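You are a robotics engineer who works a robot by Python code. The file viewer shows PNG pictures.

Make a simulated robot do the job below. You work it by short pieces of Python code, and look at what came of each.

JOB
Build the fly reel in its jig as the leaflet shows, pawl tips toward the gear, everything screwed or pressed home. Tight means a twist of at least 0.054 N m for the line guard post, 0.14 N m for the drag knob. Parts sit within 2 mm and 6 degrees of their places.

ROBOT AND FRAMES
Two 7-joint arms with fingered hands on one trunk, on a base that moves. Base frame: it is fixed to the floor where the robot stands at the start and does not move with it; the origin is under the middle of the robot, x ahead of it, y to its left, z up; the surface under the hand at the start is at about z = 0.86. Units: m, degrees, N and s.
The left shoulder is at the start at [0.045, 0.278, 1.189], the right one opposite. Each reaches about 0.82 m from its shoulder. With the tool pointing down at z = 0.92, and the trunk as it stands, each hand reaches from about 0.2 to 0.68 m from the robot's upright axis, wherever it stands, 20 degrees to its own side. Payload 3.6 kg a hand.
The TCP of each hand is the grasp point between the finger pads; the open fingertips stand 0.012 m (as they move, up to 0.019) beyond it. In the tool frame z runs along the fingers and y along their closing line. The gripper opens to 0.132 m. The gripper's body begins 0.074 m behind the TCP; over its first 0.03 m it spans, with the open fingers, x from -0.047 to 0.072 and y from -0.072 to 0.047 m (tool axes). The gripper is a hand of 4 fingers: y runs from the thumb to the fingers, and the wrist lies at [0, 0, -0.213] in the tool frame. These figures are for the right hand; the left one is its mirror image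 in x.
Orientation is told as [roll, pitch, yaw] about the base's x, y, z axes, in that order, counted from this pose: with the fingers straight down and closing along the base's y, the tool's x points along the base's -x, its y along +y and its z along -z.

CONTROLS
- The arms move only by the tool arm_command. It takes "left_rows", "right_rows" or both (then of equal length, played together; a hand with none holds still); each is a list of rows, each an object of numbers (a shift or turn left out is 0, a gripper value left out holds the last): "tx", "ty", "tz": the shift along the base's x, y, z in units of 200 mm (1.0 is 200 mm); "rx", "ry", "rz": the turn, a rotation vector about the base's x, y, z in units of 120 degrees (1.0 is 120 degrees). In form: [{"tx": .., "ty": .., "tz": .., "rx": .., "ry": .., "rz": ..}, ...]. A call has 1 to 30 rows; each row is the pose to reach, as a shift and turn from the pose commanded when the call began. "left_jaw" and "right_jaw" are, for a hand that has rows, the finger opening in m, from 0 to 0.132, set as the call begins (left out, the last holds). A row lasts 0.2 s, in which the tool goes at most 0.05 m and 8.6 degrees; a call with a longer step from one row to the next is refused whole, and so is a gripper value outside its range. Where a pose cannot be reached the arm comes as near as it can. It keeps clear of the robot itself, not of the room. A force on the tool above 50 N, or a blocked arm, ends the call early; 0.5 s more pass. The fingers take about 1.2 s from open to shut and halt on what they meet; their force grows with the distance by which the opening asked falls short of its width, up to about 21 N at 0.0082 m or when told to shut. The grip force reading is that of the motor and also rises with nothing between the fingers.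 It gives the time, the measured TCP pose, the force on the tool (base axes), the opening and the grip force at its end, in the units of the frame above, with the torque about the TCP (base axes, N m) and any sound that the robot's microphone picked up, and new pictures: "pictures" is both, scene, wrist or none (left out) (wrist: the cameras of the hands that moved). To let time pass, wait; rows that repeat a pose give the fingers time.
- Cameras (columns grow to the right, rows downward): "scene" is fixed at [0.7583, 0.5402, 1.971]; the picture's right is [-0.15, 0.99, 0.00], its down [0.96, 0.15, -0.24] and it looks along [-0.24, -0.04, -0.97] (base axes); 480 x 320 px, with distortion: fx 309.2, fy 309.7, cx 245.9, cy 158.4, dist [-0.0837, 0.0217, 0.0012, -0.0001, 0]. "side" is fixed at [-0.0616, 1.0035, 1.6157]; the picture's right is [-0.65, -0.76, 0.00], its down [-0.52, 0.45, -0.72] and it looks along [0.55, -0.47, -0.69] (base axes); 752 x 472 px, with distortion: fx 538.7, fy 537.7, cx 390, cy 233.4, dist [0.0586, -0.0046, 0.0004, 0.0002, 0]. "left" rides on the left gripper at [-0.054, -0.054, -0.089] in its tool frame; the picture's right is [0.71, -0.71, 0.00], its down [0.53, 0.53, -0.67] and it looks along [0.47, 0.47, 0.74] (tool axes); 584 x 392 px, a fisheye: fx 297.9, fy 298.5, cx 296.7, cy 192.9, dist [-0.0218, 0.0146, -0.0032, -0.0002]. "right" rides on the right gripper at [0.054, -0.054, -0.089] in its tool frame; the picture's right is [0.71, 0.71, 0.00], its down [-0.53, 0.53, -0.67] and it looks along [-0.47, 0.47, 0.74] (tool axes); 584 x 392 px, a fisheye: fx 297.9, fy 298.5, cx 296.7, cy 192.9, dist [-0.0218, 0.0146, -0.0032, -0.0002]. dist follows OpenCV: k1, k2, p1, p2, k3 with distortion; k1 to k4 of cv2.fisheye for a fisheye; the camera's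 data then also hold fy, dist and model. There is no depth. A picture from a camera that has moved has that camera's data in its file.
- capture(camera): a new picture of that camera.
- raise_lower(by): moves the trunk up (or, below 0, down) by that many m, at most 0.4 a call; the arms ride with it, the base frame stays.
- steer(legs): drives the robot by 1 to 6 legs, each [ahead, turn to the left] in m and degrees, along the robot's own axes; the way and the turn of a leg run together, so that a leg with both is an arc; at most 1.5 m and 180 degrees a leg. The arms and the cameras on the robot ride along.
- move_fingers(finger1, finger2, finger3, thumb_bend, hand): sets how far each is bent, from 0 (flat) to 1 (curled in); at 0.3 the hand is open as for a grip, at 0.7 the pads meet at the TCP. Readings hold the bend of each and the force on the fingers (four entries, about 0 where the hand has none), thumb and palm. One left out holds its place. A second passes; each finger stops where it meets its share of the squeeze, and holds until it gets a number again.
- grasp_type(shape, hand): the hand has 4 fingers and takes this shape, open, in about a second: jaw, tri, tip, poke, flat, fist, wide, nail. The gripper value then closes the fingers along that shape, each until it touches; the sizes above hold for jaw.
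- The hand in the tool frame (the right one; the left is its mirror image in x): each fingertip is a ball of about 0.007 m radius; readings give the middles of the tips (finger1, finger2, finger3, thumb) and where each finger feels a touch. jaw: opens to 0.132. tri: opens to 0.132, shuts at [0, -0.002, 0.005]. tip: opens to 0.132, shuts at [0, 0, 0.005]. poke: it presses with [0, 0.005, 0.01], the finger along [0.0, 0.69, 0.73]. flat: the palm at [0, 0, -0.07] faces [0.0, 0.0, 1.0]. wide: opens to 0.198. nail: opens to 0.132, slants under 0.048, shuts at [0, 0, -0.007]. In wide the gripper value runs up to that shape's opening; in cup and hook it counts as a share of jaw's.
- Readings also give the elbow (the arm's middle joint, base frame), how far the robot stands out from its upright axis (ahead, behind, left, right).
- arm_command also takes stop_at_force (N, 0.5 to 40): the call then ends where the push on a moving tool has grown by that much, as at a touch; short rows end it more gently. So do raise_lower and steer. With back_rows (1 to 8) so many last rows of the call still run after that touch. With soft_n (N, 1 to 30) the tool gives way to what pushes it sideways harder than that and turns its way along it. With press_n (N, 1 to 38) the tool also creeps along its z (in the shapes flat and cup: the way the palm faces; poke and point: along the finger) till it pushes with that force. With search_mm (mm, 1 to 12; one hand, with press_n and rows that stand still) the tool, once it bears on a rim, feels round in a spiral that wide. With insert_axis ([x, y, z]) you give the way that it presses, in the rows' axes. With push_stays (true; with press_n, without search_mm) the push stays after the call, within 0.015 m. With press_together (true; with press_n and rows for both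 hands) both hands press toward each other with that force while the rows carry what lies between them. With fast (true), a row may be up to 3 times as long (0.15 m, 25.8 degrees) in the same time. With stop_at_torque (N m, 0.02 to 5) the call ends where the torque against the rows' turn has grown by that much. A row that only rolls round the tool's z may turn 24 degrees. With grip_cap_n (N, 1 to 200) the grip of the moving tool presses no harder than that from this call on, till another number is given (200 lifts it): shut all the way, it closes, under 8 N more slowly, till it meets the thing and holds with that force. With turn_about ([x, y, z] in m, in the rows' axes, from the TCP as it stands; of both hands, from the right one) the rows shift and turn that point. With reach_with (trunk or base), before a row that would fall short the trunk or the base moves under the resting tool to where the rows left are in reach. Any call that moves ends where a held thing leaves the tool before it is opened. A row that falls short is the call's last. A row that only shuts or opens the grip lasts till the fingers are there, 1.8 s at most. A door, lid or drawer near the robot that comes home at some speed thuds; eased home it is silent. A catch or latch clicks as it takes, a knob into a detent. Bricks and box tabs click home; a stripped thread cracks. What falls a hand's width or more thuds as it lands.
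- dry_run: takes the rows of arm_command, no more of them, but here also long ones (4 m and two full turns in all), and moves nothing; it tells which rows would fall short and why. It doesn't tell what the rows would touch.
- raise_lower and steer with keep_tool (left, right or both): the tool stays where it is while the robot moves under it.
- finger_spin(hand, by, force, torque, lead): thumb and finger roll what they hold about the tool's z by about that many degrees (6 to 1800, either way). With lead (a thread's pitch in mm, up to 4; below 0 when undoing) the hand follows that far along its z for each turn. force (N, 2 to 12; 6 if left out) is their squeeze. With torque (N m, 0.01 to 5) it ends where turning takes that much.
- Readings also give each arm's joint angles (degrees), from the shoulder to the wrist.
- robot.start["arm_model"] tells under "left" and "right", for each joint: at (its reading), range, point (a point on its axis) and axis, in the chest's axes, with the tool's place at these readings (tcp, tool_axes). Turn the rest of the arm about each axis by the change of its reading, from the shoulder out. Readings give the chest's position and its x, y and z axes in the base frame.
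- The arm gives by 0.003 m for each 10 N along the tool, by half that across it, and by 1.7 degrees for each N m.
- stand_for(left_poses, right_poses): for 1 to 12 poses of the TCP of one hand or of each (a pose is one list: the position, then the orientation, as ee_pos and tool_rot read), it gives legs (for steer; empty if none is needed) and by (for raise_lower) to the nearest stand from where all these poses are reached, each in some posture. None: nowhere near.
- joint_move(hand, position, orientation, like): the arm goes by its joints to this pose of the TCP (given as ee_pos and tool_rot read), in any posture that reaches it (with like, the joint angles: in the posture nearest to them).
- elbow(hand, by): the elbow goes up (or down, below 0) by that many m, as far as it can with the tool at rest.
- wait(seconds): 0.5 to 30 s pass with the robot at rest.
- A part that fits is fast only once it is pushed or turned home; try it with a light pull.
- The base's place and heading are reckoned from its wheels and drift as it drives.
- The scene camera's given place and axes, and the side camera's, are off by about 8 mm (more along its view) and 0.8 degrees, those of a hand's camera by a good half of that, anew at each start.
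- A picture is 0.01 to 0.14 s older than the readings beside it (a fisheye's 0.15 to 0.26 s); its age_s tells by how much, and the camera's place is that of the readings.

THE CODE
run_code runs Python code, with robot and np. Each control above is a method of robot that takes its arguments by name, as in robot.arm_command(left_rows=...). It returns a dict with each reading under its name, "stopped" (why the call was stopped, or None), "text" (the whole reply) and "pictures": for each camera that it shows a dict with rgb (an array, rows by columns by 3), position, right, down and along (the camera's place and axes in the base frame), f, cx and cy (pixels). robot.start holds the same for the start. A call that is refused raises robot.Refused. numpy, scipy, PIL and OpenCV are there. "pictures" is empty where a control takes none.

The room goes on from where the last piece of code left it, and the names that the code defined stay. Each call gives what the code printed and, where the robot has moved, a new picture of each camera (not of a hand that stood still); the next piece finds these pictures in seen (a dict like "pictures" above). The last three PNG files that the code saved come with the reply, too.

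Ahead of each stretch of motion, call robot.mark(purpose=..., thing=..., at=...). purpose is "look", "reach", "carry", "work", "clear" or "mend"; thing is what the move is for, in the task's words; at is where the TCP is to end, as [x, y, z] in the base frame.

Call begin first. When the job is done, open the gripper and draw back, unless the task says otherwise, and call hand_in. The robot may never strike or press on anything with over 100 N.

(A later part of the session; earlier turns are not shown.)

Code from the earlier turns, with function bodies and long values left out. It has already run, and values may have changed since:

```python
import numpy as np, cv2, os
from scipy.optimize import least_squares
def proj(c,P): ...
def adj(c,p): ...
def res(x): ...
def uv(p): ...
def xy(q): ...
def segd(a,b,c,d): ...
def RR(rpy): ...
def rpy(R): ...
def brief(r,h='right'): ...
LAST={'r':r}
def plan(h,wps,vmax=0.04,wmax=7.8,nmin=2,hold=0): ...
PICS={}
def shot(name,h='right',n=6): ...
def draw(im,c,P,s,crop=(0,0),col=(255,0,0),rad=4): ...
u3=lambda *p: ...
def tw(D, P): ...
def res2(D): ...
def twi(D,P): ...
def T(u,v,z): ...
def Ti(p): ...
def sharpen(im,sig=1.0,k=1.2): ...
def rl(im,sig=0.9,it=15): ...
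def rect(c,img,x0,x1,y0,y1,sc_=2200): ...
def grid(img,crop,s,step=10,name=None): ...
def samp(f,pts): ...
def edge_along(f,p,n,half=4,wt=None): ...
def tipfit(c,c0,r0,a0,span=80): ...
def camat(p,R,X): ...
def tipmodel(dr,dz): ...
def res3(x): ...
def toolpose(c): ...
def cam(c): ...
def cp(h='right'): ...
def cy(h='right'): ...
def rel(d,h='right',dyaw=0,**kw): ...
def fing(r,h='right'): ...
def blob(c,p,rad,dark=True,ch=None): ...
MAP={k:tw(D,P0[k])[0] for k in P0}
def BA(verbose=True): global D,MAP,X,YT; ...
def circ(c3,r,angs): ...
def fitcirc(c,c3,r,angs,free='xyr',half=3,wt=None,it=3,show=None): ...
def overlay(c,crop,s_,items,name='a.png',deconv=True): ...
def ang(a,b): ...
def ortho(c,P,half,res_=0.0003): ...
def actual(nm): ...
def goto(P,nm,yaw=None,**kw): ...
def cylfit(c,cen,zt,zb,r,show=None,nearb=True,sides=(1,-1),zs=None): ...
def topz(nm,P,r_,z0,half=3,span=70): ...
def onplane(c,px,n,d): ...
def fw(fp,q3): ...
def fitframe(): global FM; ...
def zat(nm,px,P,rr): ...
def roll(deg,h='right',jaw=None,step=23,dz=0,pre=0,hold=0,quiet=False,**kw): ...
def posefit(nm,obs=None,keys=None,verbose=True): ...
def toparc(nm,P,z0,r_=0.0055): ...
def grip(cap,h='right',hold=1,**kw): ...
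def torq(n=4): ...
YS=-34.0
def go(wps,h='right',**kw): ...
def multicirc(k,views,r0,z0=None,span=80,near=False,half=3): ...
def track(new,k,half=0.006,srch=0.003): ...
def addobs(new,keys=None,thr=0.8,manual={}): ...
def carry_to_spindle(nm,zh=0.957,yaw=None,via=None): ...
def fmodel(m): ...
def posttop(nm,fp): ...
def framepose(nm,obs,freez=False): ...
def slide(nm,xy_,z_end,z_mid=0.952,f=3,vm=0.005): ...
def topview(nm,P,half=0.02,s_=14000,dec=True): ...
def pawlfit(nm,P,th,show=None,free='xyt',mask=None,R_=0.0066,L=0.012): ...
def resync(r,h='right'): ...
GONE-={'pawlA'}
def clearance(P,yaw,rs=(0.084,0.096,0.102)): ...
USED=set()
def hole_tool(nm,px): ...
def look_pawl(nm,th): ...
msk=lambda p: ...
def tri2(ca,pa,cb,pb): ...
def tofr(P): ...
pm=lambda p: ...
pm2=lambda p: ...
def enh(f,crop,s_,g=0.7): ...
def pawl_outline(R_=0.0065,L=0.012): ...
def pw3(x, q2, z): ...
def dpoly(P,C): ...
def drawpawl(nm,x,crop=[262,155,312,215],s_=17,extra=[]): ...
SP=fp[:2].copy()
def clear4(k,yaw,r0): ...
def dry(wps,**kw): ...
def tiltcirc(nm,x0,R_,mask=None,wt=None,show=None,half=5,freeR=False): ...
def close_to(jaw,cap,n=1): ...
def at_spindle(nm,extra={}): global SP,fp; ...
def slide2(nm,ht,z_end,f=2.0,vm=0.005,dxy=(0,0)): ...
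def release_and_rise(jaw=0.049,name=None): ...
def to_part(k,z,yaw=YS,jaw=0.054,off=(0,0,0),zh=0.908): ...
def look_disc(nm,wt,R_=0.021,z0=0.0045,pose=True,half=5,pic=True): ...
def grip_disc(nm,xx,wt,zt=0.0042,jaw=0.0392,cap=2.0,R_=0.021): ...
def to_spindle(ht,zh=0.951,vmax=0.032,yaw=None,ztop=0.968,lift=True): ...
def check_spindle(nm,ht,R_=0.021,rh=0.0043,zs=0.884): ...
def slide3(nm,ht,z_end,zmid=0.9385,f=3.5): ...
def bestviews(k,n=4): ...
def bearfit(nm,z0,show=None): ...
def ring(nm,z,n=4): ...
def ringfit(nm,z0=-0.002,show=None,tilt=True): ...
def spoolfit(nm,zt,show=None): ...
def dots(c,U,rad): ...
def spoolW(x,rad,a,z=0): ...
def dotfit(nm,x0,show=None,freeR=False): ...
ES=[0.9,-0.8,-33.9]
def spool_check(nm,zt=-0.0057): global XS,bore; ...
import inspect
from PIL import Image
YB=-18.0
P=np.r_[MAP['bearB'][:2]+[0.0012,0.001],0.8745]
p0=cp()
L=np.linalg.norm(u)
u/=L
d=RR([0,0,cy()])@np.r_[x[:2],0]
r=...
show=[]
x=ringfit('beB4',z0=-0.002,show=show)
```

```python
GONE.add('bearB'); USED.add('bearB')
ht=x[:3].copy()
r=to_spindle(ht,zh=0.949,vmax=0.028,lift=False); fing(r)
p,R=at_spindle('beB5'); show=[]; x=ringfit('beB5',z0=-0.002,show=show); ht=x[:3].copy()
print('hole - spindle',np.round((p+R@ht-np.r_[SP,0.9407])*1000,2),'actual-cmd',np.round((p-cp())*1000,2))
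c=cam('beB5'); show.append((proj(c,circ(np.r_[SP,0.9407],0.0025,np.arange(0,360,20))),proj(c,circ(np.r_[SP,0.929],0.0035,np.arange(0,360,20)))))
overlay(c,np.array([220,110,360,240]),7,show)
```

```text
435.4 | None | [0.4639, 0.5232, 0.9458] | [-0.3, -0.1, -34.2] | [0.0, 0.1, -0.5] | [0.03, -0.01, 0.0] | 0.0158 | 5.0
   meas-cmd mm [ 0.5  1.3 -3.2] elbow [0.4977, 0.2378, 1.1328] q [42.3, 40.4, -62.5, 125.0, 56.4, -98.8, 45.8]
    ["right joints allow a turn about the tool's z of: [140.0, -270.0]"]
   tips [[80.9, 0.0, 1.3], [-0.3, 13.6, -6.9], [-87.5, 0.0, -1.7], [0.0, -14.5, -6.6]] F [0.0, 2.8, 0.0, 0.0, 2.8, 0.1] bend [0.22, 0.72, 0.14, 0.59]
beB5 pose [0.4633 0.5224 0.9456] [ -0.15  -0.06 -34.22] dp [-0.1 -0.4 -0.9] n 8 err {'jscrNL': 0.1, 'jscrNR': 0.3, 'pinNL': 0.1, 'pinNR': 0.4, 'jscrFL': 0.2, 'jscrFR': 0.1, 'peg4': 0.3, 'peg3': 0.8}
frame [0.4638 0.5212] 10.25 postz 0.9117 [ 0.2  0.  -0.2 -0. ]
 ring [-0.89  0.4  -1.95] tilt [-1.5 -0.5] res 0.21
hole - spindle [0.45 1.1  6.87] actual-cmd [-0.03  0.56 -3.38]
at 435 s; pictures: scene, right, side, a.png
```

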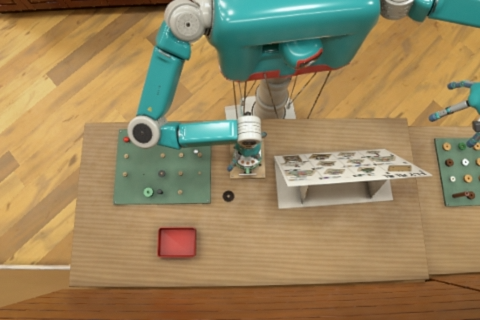

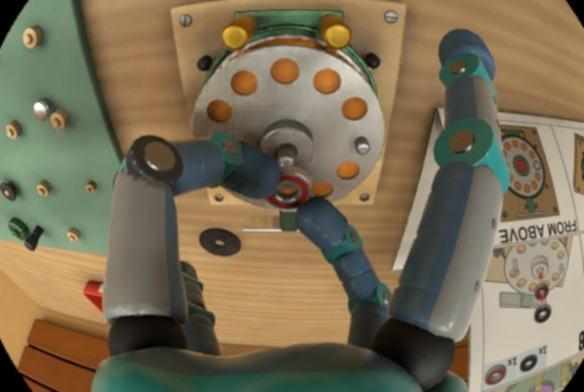

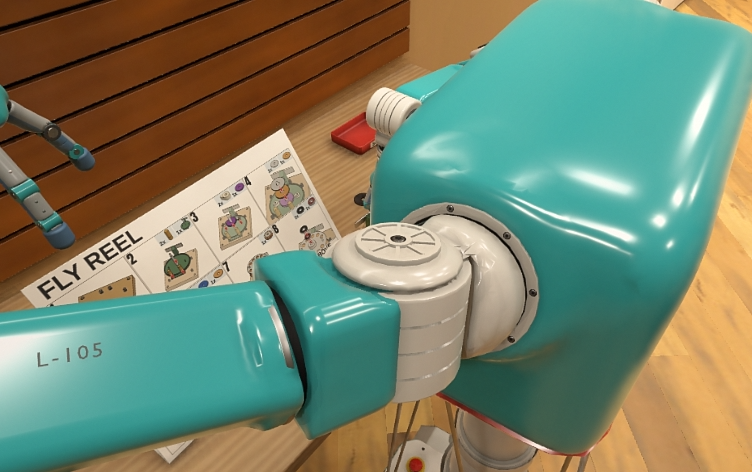

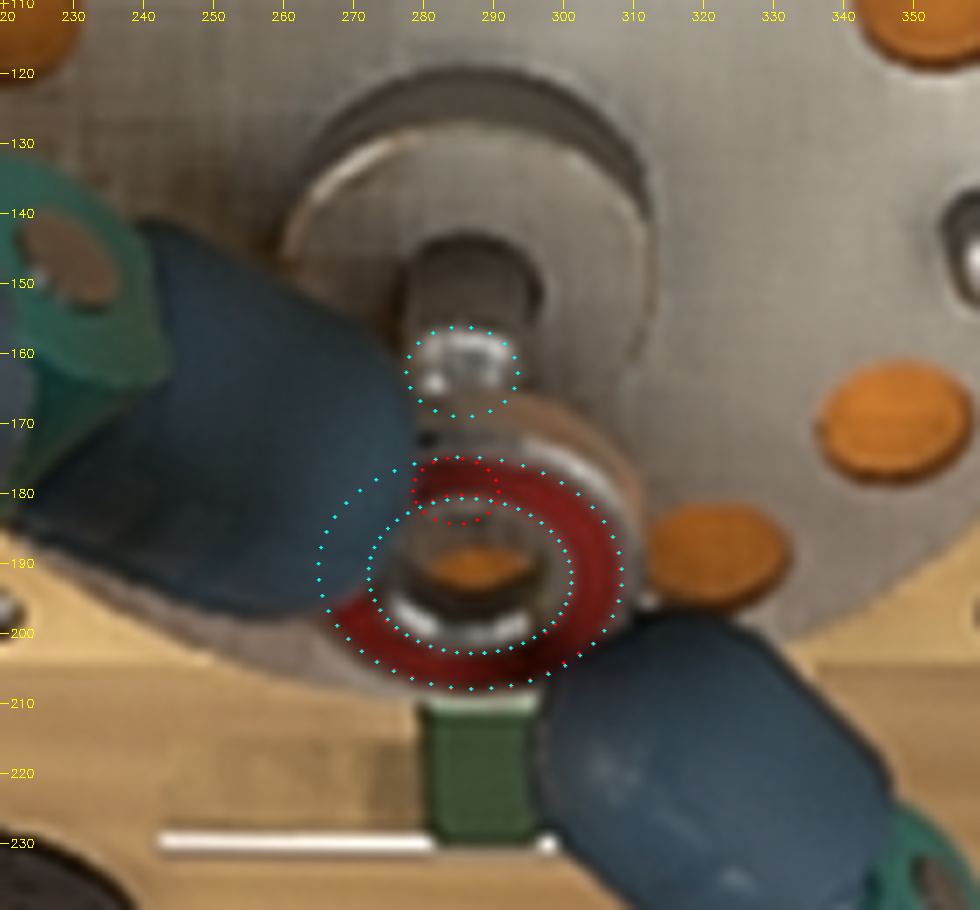

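```python
ht=np.array([-0.0006,0.0001,-0.0026])
d=(np.r_[SP,0]-(p+R@ht))*[1,1,0]; print(d)
c0=cp()
r=go([(c0+d*0.8+[0,0,-0.003],cy()),(c0+d*0.8+[0,0,-0.010],cy())],vmax=0.003,stop_at_force=3.5,hold=1)
p,R=at_spindle('beB6'); show=[]; x=ringfit('beB6',z0=-0.002,show=show)
print('hole - spindle',np.round((p+R@ht-np.r_[SP,0.9407])*1000,2),np.round((p+R@x[:3]-np.r_[SP,0.9407])*1000,2),'actual-cmd',np.round((p-cp())*1000,2))
c=cam('beB6'); show.append((proj(c,circ(np.r_[SP,0.9407],0.0025,np.arange(0,360,20))),proj(c,circ(np.r_[SP,0.929],0.0035,np.arange(0,360,20)))))
overlay(c,np.array([220,110,360,240]),7,show)
```

```text
[-0.    -0.001 -0.   ]
436.8 | None | [0.4632, 0.5209, 0.9364] | [-0.3, -0.1, -34.2] | [0.2, 0.7, 0.1] | [0.0, -0.06, -0.05] | 0.0158 | 4.4
   meas-cmd mm [-0.1 -0.2 -2.6] elbow [0.4933, 0.2349, 1.1301] q [41.4, 40.5, -63.3, 124.5, 55.1, -97.8, 45.3]
    ["right joints allow a turn about the tool's z of: [140.0, -270.0]"]
beB6 pose [0.4627 0.5215 0.9367] [ -0.15  -0.06 -34.21] dp [-0.7  0.5  0. ] n 8 err {'jscrNL': 0.2, 'jscrNR': 0.3, 'pinNL': 0.3, 'pinNR': 0.4, 'jscrFL': 0.3, 'jscrFR': 0.1, 'peg4': 0.3, 'peg3': 0.6}
frame [0.4638 0.5211] 10.21 postz 0.9117 [ 0.2  0.  -0.2 -0. ]
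 ring [-0.95  0.47 -1.86] tilt [-1.4 -0.4] res 0.16
hole - spindle [-0.59  0.11 -1.37] [-0.09  0.22 -2.11] actual-cmd [-0.65  0.4  -2.27]
at 437 s; pictures: scene, right, side, a.png
```

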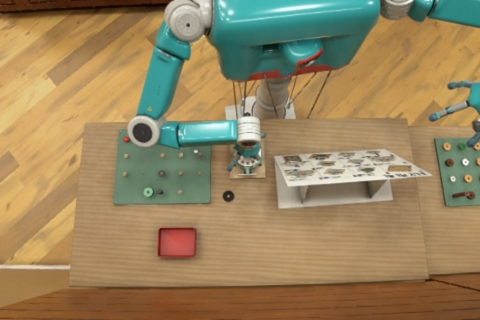

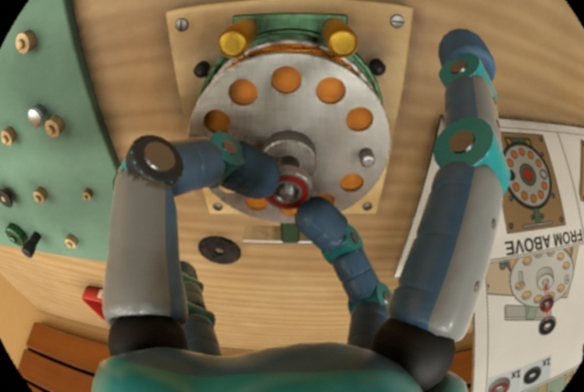

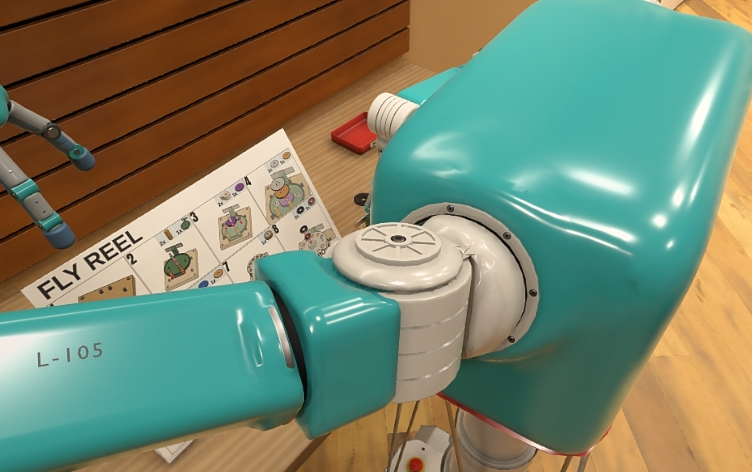

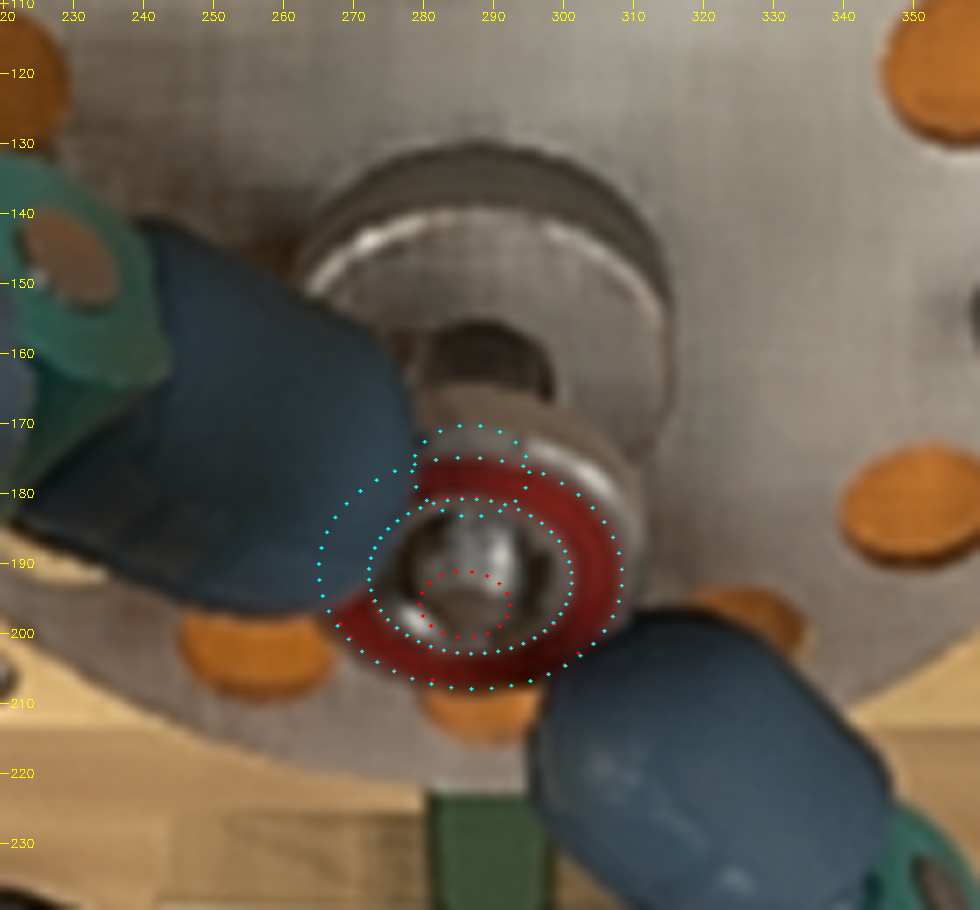

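```python
c0=cp(); d=np.array([0.0003,-0.0001,0])
r=go([(c0+d+[0,0,-0.002],cy()),(c0+d+[0,0,-0.0158],cy())],vmax=0.004,stop_at_force=3.5,hold=1); fing(r)
p,R=at_spindle('beB7'); show=[]; x=ringfit('beB7',z0=-0.002,show=show)
print('top',p+R@x[:3],'actual-cmd',np.round((p-cp())*1000,2))
c=cam('beB7'); show.append((proj(c,circ(np.r_[SP,0.9407],0.0025,np.arange(0,360,20))),proj(c,circ(np.r_[SP,0.929],0.0035,np.arange(0,360,20)))))
overlay(c,np.array([220,130,360,260]),7,show)
```

```text
438.7 | stopped in row 7 (right hand): the force on the tool changed by as much as was asked; the commanded pose now lies on the row's line, as far along as the tool got | [0.4626, 0.522, 0.9231] | [-0.3, -0.1, -34.2] | [1.0, 0.6, 1.7] | [-0.02, 0.0, -0.01] | 0.0159 | 4.4
   meas-cmd mm [-1.   1.  -0.1] elbow [0.4899, 0.2346, 1.1249] q [40.4, 40.1, -64.4, 122.9, 53.3, -96.2, 44.4]
    ["right joints allow a turn about the tool's z of: [140.0, -270.0]", "stopped in row 7 (right hand): the force on the tool changed by as much as was asked; the commanded pose now lies on the row's line, as far along as the tool got"]
   tips [[80.9, 0.0, 1.3], [0.3, 13.4, -7.7], [-87.5, 0.0, -1.7], [0.0, -14.2, -8.2]] F [0.0, 3.6, 0.0, 0.1, 3.4, 0.0] bend [0.22, 0.72, 0.14, 0.59]
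beB7 pose [0.4628 0.5215 0.923 ] [ -0.15  -0.1  -34.18] dp [ 0.6 -0.3 -0.4] n 7 err {'jscrNL': 0.1, 'jscrNR': 0.6, 'pinNL': 0.3, 'pinNR': 0.6, 'jscrFL': 0.5, 'peg4': 0.4, 'peg3': 0.5}
frame [0.4638 0.5213] 10.24 postz 0.9117 [ 0.3 -0.  -0.3 -0. ]
 ring [-0.73  0.23 -2.61] tilt [0.  0.4] res 0.31
top [0.4636 0.5213 0.9256] actual-cmd [ 0.23 -0.52 -0.09]
at 439 s; pictures: scene, right, side, a.png
```

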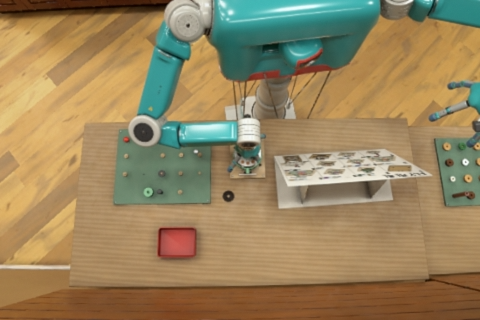

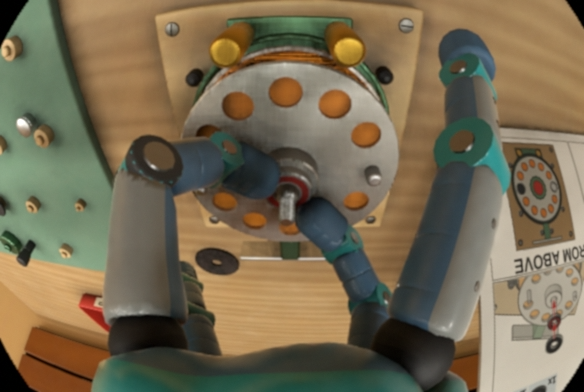

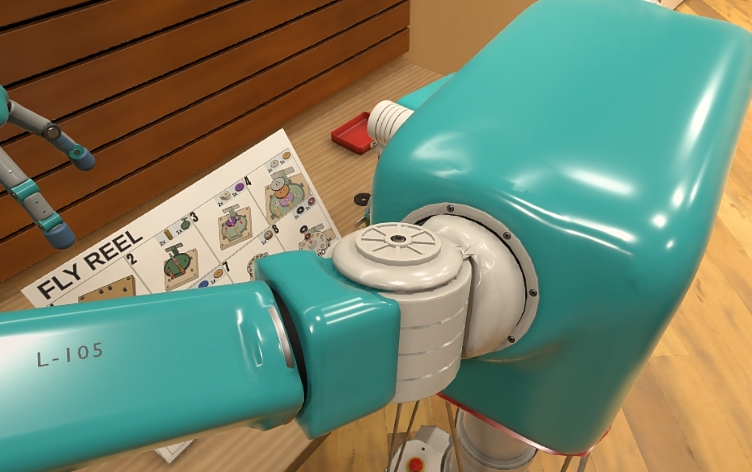

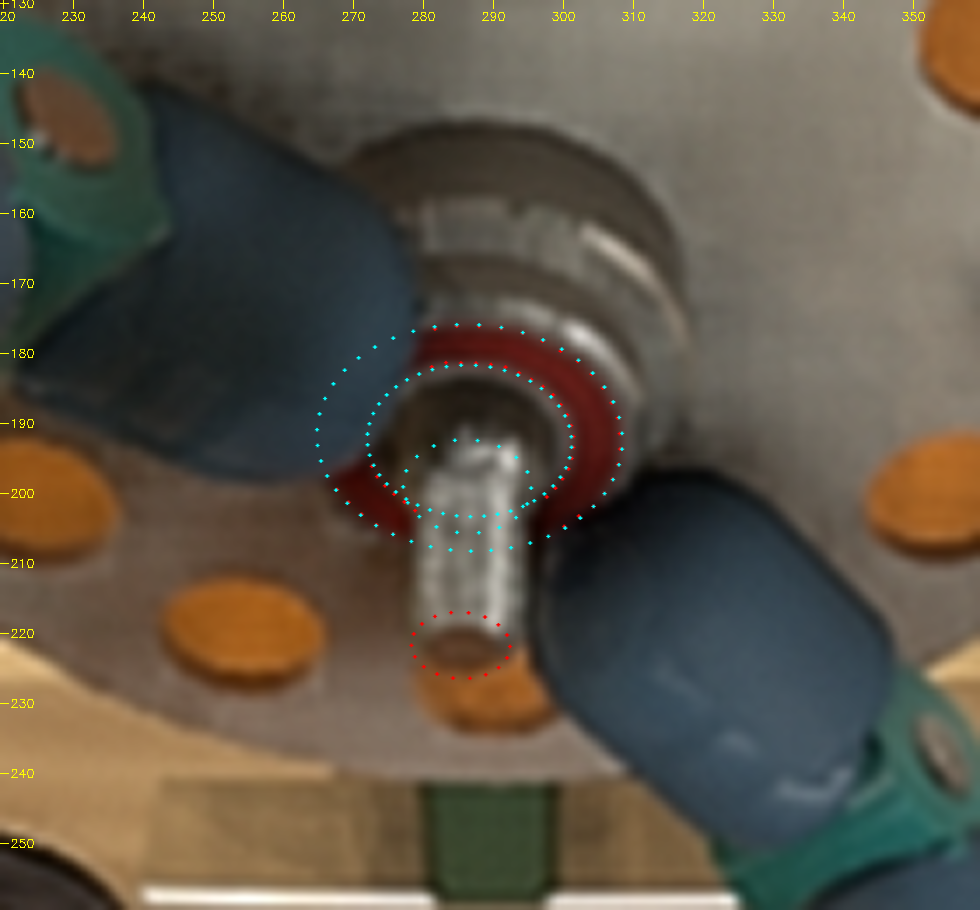

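```python
p0=cp(); robot.mark(purpose='clear',thing='bearing',at=[float(p0[0]),float(p0[1]),0.962])
r=robot.arm_command(right_rows=[dict(tx=0.0)],right_jaw=0.032); LAST['r']=r; brief(r); fing(r)
p,R=at_spindle('beB8'); show=[]; x=ringfit('beB8',z0=-0.002,show=show); print('top',p+R@x[:3])
c=cam('beB8'); H=np.array([0.4646,0.5215])
for z in (0.9106,0.9186,0.9206): show.append((np.zeros((0,2)),proj(c,circ(np.r_[H,z],0.0125,np.arange(0,360,10)))))
overlay(c,np.array([220,130,360,260]),7,show)
import shutil; shutil.copy('a.png','b.png')
c=cam('sp10'); show=[]
for z in (0.9106,0.9186,0.9206): show.append((np.zeros((0,2)),proj(c,circ(np.r_[H,z],0.0125,np.arange(0,360,10)))))
overlay(c,np.array([220,150,360,280]),7,show)
```

```text
440.2 | None | [0.463, 0.5221, 0.923] | [-0.3, -0.1, -34.2] | [0.1, -0.4, -0.1] | [0.01, -0.02, -0.03] | 0.0313 | 0.1
   tips [[96.0, 0.2, -9.0], [-0.6, 22.2, -6.5], [-95.3, -0.6, -7.5], [-0.7, -22.4, -6.7]] F [0.0, 0.1, 0.0, 0.0, 0.0, 0.0] bend [0.05, 0.66, 0.06, 0.54]
beB8 pose [0.4631 0.5216 0.9229] [ -0.16  -0.08 -34.19] dp [ 0.5 -0.3 -0.5] n 7 err {'jscrNL': 0.2, 'jscrNR': 0.6, 'pinNL': 0.4, 'pinNR': 0.6, 'jscrFL': 0.5, 'peg4': 0.4, 'peg3': 0.4}
frame [0.4637 0.5212] 10.21 postz 0.9117 [ 0.3 -0.  -0.3 -0. ]
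 ring [-0.69  0.09 -2.44] tilt [-0.2 -0.1] res 0.19
top [0.4637 0.5213 0.9253]
at 440 s; pictures: scene, right, side, b.png, a.png
```

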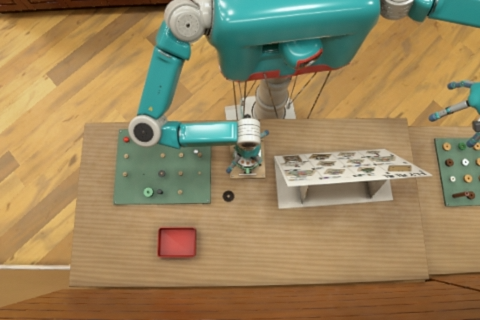

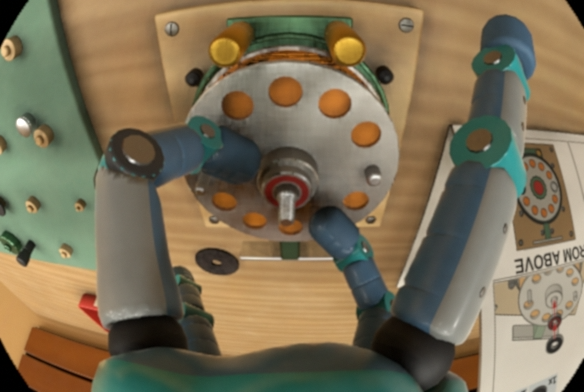

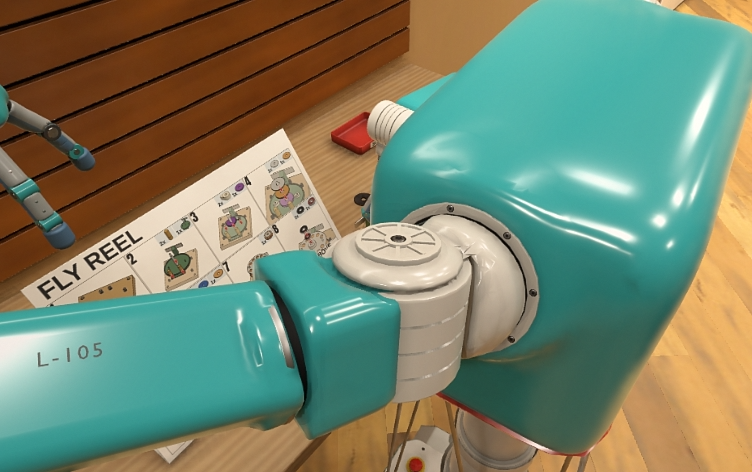

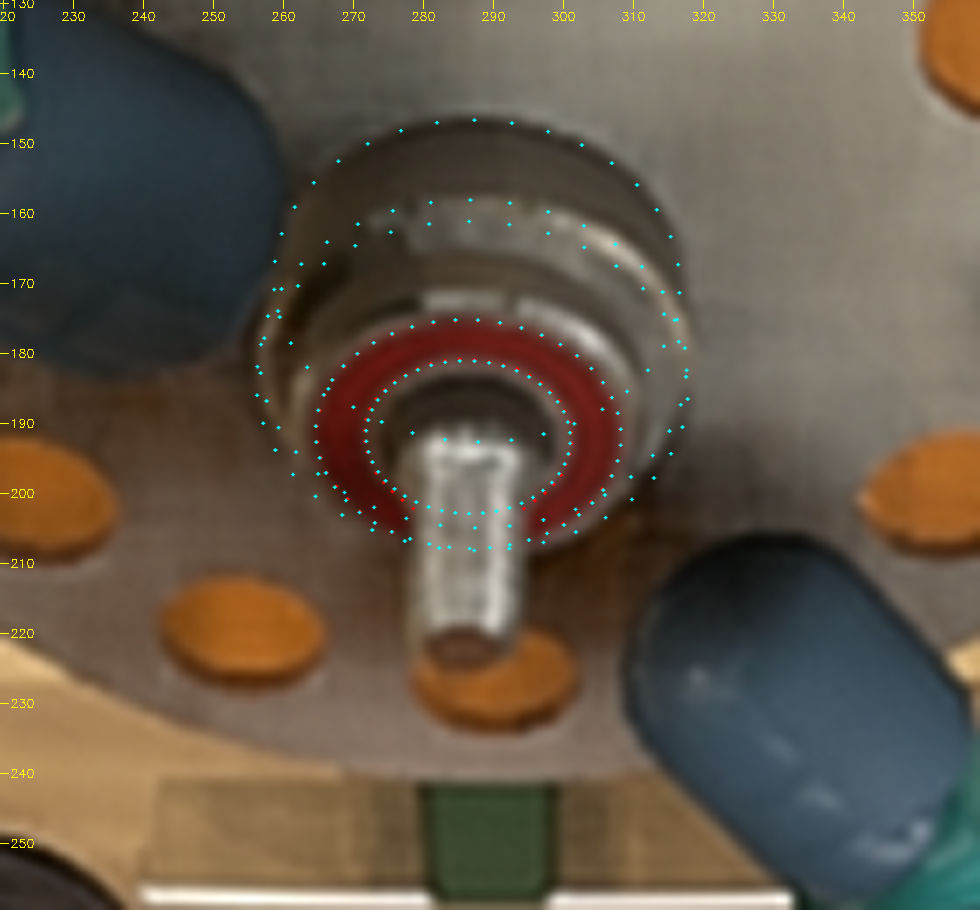

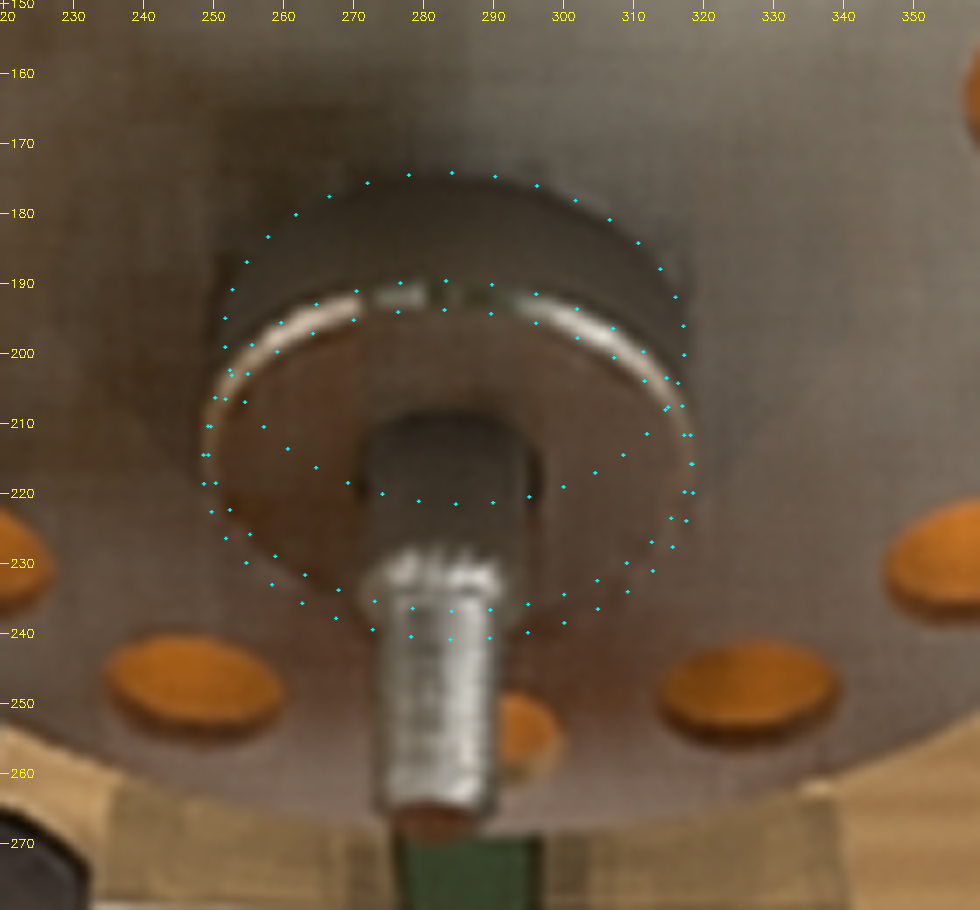

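```python
bv=bestviews('spring'); print([(round(a,3),b,np.round(c).tolist()) for a,b,c in bv[:14]])
ims=[]
for a,nm,u in bv[:8]:
    u=np.round(u).astype(int); f=PICS[nm]['f32']; 
    x0,y0=max(u[0]-30,0),max(u[1]-30,0); im=np.zeros((60,60,3),np.float32); t=f[y0:y0+60,x0:x0+60]; im[:t.shape[0],:t.shape[1]]=t
    im=cv2.resize((255*(im/255)**0.6).clip(0,255).astype(np.uint8),None,fx=5,fy=5,interpolation=cv2.INTER_CUBIC); cv2.putText(im,nm,(5,15),0,0.5,(255,255,0),1); ims.append(im)
Image.fromarray(np.vstack([np.hstack(ims[:4]),np.hstack(ims[4:8])])).save('a.png')
f=PICS['leaf']['f32']; print(f.shape); Image.fromarray(cv2.resize(f.clip(0,255).astype(np.uint8),None,fx=2.5,fy=2.5,interpolation=cv2.INTER_CUBIC)).save('b.png')
```

```text
[(np.float64(0.135), 'pwB1', [532.0, 25.0]), (np.float64(0.14), 'stB1', [136.0, 186.0]), (np.float64(0.144), 'postB2', [435.0, 163.0]), (np.float64(0.145), 'pwA3', [30.0, 86.0]), (np.float64(0.155), 'pwA2', [50.0, 72.0]), (np.float64(0.162), 'pwA6', [47.0, 99.0]), (np.float64(0.164), 'pwA1', [65.0, 55.0]), (np.float64(0.167), 'pwA5', [67.0, 30.0]), (np.float64(0.172), 'postB1', [411.0, 126.0]), (np.float64(0.172), 'ckB1', [291.0, 271.0]), (np.float64(0.179), 'ckC1', [546.0, 185.0]), (np.float64(0.184), 'beB1', [350.0, 301.0]), (np.float64(0.188), 'gear2', [180.0, 268.0]), (np.float64(0.209), 'gear1', [192.0, 218.0])]
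(392, 584, 3)
at 440 s; pictures: a.png, b.png
```

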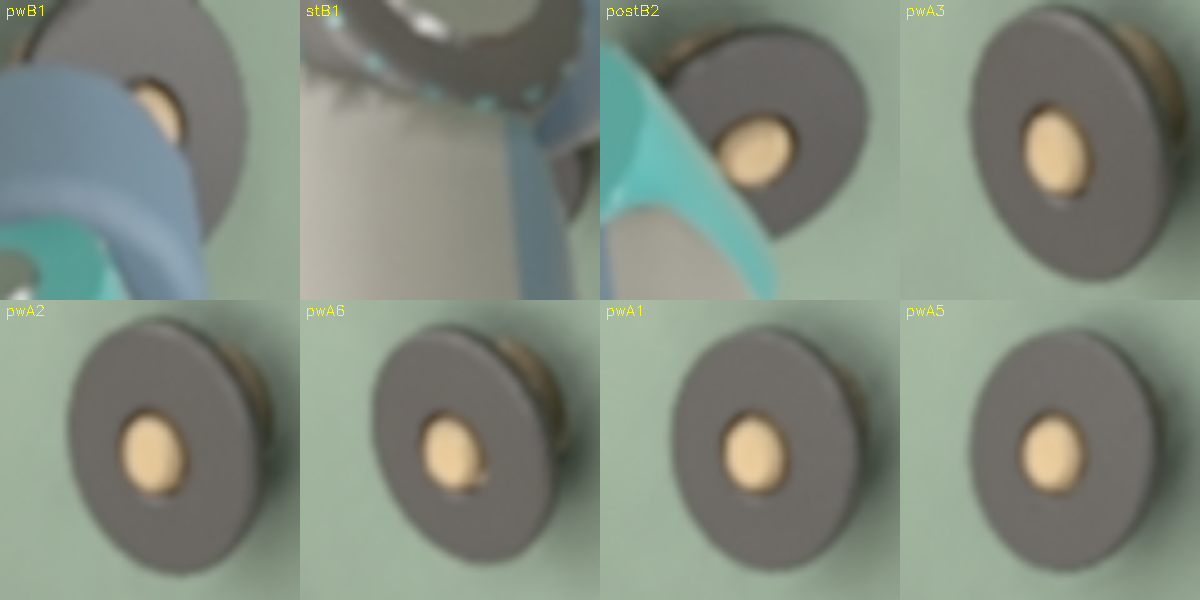

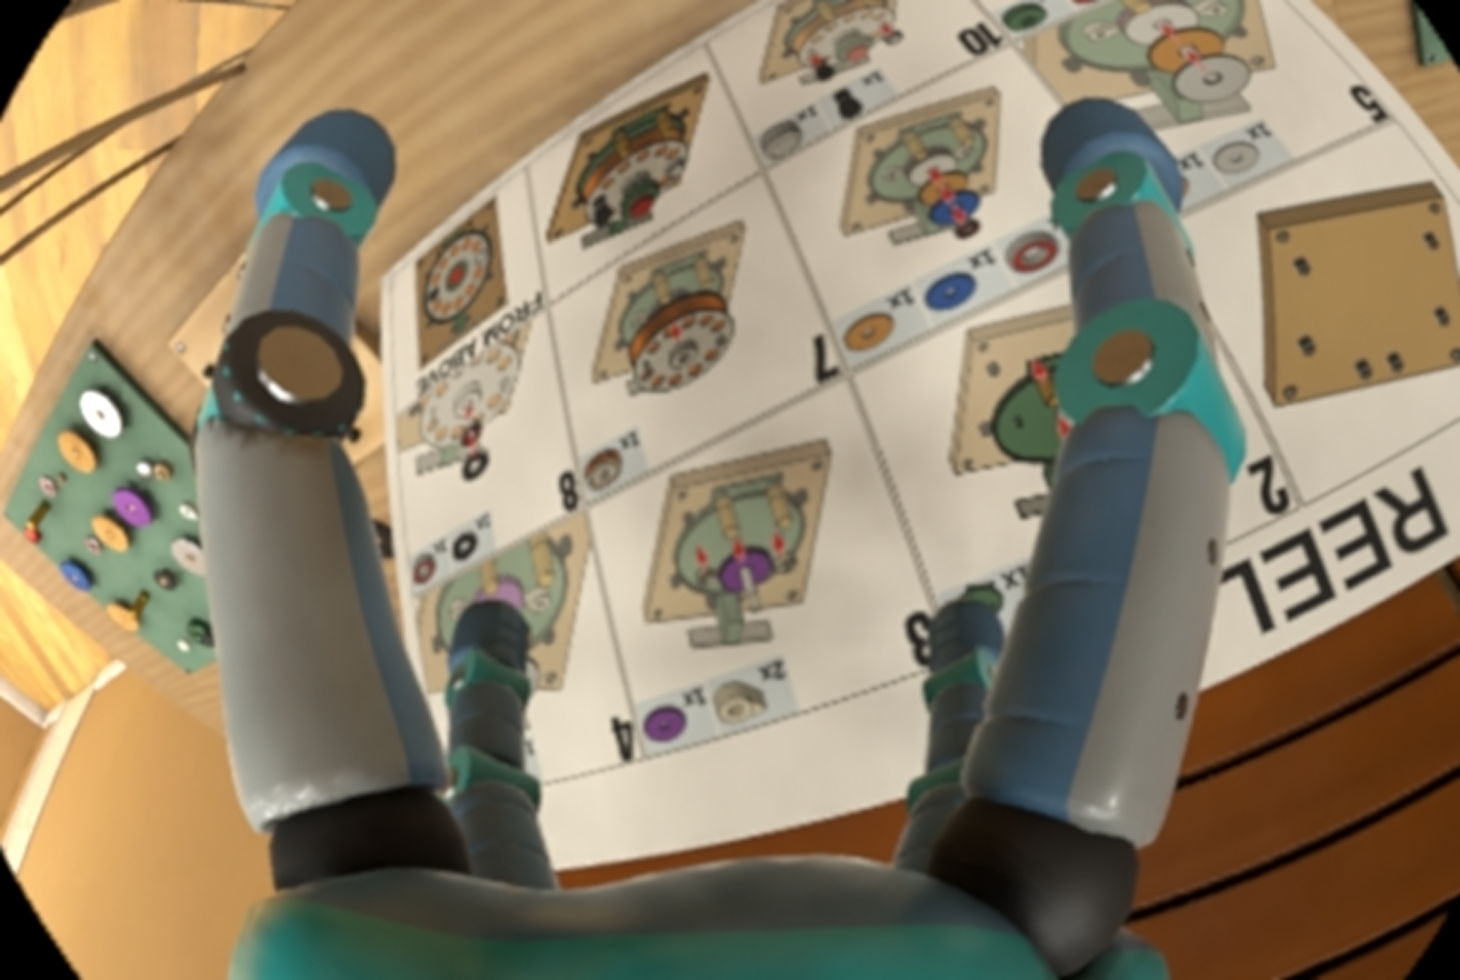

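```python
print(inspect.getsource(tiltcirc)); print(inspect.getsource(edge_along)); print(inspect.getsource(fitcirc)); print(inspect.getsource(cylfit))
for y in (-49,-34,-19): print(y,clear4('spring',y,0.026))
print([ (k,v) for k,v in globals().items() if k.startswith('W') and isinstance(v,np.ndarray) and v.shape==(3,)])
```

```text
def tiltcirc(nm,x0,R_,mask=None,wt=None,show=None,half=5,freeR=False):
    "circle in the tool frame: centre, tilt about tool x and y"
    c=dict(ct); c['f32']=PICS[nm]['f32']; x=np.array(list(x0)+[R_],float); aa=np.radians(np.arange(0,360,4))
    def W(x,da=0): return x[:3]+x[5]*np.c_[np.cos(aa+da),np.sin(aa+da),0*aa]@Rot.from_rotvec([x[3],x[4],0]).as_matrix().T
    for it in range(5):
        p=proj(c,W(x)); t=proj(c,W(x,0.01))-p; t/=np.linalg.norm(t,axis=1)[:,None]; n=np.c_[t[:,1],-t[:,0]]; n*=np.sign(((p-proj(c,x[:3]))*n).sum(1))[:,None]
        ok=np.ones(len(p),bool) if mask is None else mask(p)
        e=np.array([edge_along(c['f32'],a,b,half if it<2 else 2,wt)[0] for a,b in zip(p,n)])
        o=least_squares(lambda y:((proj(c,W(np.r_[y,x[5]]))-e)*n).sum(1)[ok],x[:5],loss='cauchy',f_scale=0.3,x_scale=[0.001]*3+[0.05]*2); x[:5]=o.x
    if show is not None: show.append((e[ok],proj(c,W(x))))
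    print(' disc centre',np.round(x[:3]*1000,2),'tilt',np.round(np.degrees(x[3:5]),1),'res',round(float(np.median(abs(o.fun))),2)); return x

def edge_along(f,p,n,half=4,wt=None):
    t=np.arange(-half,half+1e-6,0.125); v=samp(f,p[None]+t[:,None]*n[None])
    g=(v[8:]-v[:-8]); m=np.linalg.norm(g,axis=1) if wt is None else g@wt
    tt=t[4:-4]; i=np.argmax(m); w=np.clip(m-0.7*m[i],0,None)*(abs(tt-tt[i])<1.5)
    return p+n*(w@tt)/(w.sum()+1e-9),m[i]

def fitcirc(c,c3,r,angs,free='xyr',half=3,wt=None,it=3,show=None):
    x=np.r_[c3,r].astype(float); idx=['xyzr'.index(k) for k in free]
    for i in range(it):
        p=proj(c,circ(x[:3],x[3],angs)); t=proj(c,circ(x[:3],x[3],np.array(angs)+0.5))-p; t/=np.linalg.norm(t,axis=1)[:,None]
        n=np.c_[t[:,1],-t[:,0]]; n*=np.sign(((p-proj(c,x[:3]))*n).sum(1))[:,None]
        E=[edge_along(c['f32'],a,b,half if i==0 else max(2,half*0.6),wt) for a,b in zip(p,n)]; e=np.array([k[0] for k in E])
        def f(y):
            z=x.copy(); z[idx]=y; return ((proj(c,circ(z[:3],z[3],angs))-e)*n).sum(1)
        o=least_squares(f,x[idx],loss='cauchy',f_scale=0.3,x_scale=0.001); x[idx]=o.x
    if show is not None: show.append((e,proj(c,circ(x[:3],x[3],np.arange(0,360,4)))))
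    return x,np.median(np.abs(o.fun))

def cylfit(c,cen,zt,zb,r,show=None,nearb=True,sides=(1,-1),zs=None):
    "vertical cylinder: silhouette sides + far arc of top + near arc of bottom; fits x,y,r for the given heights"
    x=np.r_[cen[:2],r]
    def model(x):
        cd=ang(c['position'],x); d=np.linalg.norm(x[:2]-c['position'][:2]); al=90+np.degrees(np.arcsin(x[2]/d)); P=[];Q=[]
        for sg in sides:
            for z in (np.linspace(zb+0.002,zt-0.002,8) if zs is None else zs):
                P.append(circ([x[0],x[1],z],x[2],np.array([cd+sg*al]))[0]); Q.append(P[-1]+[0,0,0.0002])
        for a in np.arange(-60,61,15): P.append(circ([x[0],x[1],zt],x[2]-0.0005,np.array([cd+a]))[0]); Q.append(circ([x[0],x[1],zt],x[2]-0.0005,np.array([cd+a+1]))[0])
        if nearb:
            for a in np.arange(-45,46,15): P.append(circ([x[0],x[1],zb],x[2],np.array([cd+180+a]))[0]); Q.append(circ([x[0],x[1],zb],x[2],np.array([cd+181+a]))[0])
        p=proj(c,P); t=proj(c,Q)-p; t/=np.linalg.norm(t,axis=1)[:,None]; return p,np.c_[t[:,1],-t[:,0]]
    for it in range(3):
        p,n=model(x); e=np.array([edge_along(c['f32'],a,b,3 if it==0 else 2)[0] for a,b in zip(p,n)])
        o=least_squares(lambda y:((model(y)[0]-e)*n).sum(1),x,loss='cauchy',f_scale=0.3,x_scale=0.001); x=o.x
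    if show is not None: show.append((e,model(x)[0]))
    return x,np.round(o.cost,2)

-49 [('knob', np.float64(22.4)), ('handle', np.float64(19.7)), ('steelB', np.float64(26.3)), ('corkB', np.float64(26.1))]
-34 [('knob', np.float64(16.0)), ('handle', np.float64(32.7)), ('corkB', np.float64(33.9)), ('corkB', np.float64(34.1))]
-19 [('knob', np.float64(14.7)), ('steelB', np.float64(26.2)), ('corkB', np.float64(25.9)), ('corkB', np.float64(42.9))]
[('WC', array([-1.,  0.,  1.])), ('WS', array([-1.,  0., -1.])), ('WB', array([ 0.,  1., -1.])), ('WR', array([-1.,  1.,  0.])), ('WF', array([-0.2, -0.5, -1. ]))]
at 440 s; pictures: none, as the robot has not moved
```

```python
THING='spring washer'
P=np.r_[MAP['spring'][:2]+[0.0006,0.0004],0.8858]
robot.mark(purpose='reach',thing=THING,at=[float(v) for v in P])
p0=cp(); u=(P-p0)*[1,1,0]; L=np.linalg.norm(u); u/=L
go([(np.r_[p0[:2],0.938],YS),(np.r_[p0[:2],0.952],YS),(np.r_[(p0+u*0.04)[:2],0.962],YS),(np.r_[(p0+u*L*0.5)[:2],0.955],YS),(np.r_[(P-u*0.04)[:2],0.936],YS),(np.r_[P[:2],0.928],YS)],quiet=True,grip_cap_n=200)
r=robot.grasp_type(shape='jaw',hand='right'); LAST['r']=r
r=go([(np.r_[P[:2],0.926],YS),(np.r_[P[:2],0.915],YS)],jaw=0.038,vmax=0.004,quiet=True)
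print(r['right_finger_gap'])
r=go([(P,YS)],vmax=0.009,hold=2); fing(r)
WK=np.array([0,1.,0])
xx=look_disc('sg1',WK,R_=0.0128)
```

```text
0.0511
446.8 | None | [0.5812, 0.2296, 0.8868] | [-0.3, -0.1, -34.2] | [0.5, 0.6, 0.4] | [0.02, -0.01, 0.01] | 0.0375 | 0.1
   meas-cmd mm [-0.7  1.3  1. ] elbow [0.3985, 0.0547, 1.2455] q [18.8, 81.1, -50.6, 107.2, 71.0, -62.0, -4.8]
    ["right joints allow a turn about the tool's z of: [230.0, -170.0]"]
   tips [[25.4, -0.5, 6.1], [-0.8, 26.5, 4.7], [-26.1, -0.1, 5.2], [-0.2, -24.9, 4.1]] F [0.0, 0.0, 0.0, 0.0, 0.1, 0.1] bend [0.58, 0.58, 0.58, 0.58]
 disc centre [ 1.52 -1.08  4.98] tilt [-2.5 -2.8] res 0.14
 tool [0.5819 0.2279 0.8859] disc [0.58   0.2278 0.8809]
at 447 s; pictures: scene, right, side, a.png
```

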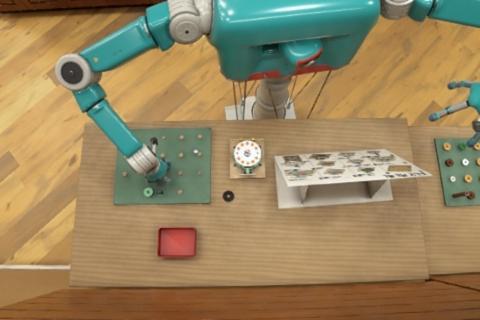

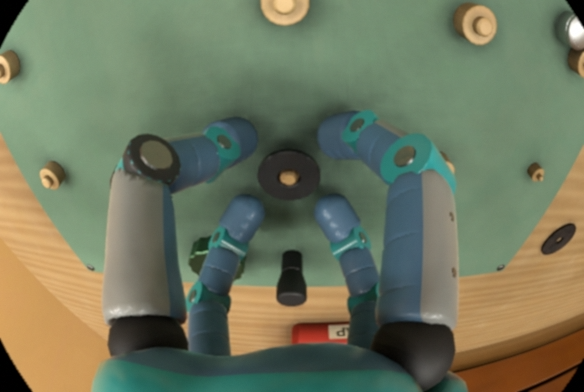

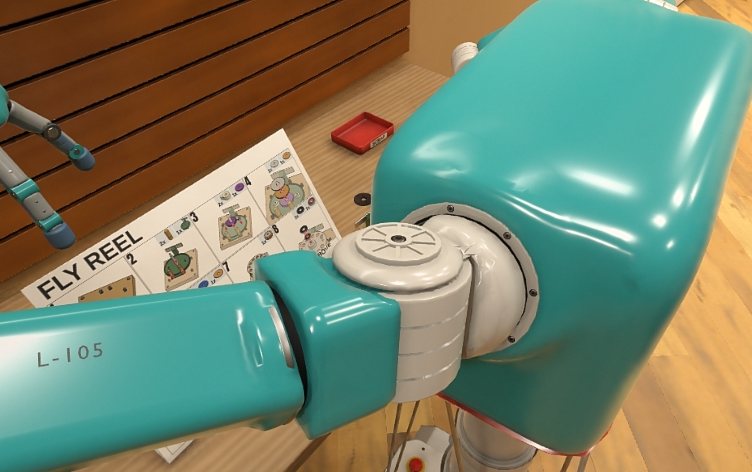

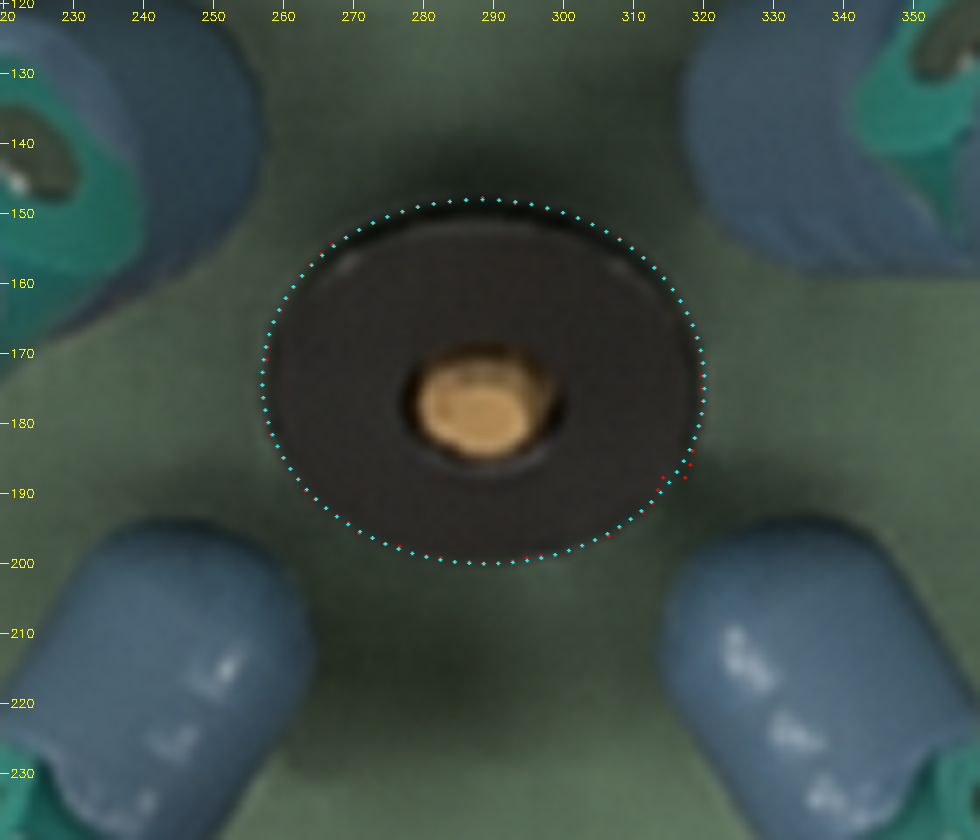

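```python
def discfit_multi(names,x0,wt,half=3,masks={}):
    # x: cx,cy,ztop,R,thickness ; silhouette = far arc of top + near arc of bottom
    x=np.array(x0,float); C={n:cam(n) for n in names}
    def model(c,x):
        cd=ang(c['position'],x[:2]); a1=cd+np.arange(-80,81,8); a2=cd+180+np.arange(-72,73,8)
        P=np.r_[circ(x[:3],x[3],a1),circ(x[:3]-[0,0,x[4]],x[3],a2)]; Q=np.r_[circ(x[:3],x[3],a1+0.5),circ(x[:3]-[0,0,x[4]],x[3],a2+0.5)]
        p=proj(c,P); t=proj(c,Q)-p; t/=np.linalg.norm(t,axis=1)[:,None]; n=np.c_[t[:,1],-t[:,0]]; n*=np.sign(((p-proj(c,x[:3]))*n).sum(1))[:,None]; return p,n
    for it in range(4):
        D={}
        for nm,c in C.items():
            p,n=model(c,x); D[nm]=(np.array([edge_along(c['f32'],a,b,half if it<2 else 2,wt)[0] for a,b in zip(p,n)]),n)
        o=least_squares(lambda y:np.concatenate([((model(C[nm],y)[0]-e)*n).sum(1) for nm,(e,n) in D.items()]),x,loss='cauchy',f_scale=0.4,x_scale=0.001); x=o.x
    return x,np.median(abs(o.fun))
for names in (['sg1','pwA3','pwA2'],['sg1','pwA1','pwA5','pwA6'],['sg1','postB2','postB1','pwA3']):
    x_,e_=discfit_multi(names,[0.5808,0.2279,0.880,0.013,0.002],WK); p,R=PICS['sg1']['pose']; print(np.round(x_,4),round(e_,2),np.round(R.T@(x_[:3]-p)*1000,2))
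for R_ in (0.0125,0.013): tiltcirc('sg1',[0,0,0.005,0,0],R_,wt=WK)
for nm in ['stB1','stB2','ckC1','ckC2','bl1','bl2']:
    q=PICS[nm]; print(nm,q['ee'],np.round(q['cmd'][0],4),np.round(q['pose'][0],4) if 'pose' in q else None)
```

```text
[0.5818 0.2281 0.8796 0.0129 0.002 ] 0.1 [0.18 0.15 6.3 ]
[0.5817 0.2281 0.8795 0.0129 0.0021] 0.22 [0.28 0.15 6.36]
[0.5815 0.2281 0.8797 0.013  0.0017] 0.23 [0.4  0.03 6.13]
 disc centre [ 2.83 -2.27  2.78] tilt [-2.5 -2.8] res 0.14
 disc centre [ 0.64 -0.29  6.44] tilt [-2.5 -2.8] res 0.14
stB1 [0.5672 0.2951 0.8835] [0.5683 0.2948 0.8826] [0.5674 0.295  0.8826]
stB2 [0.5688 0.2949 0.8831] [0.5694 0.2947 0.883 ] None
ckC1 [0.6079 0.094  0.8828] [0.6081 0.095  0.8843] [0.6081 0.0933 0.8826]
ckC2 [0.6075 0.0945 0.8833] [0.6074 0.096  0.8859] None
bl1 [0.5398 0.0819 0.8861] [0.5405 0.0821 0.8852] [0.5412 0.0818 0.8862]
bl2 [0.5415 0.0808 0.8854] [0.5399 0.0821 0.8833] None
at 447 s; pictures: none, as the robot has not moved
```

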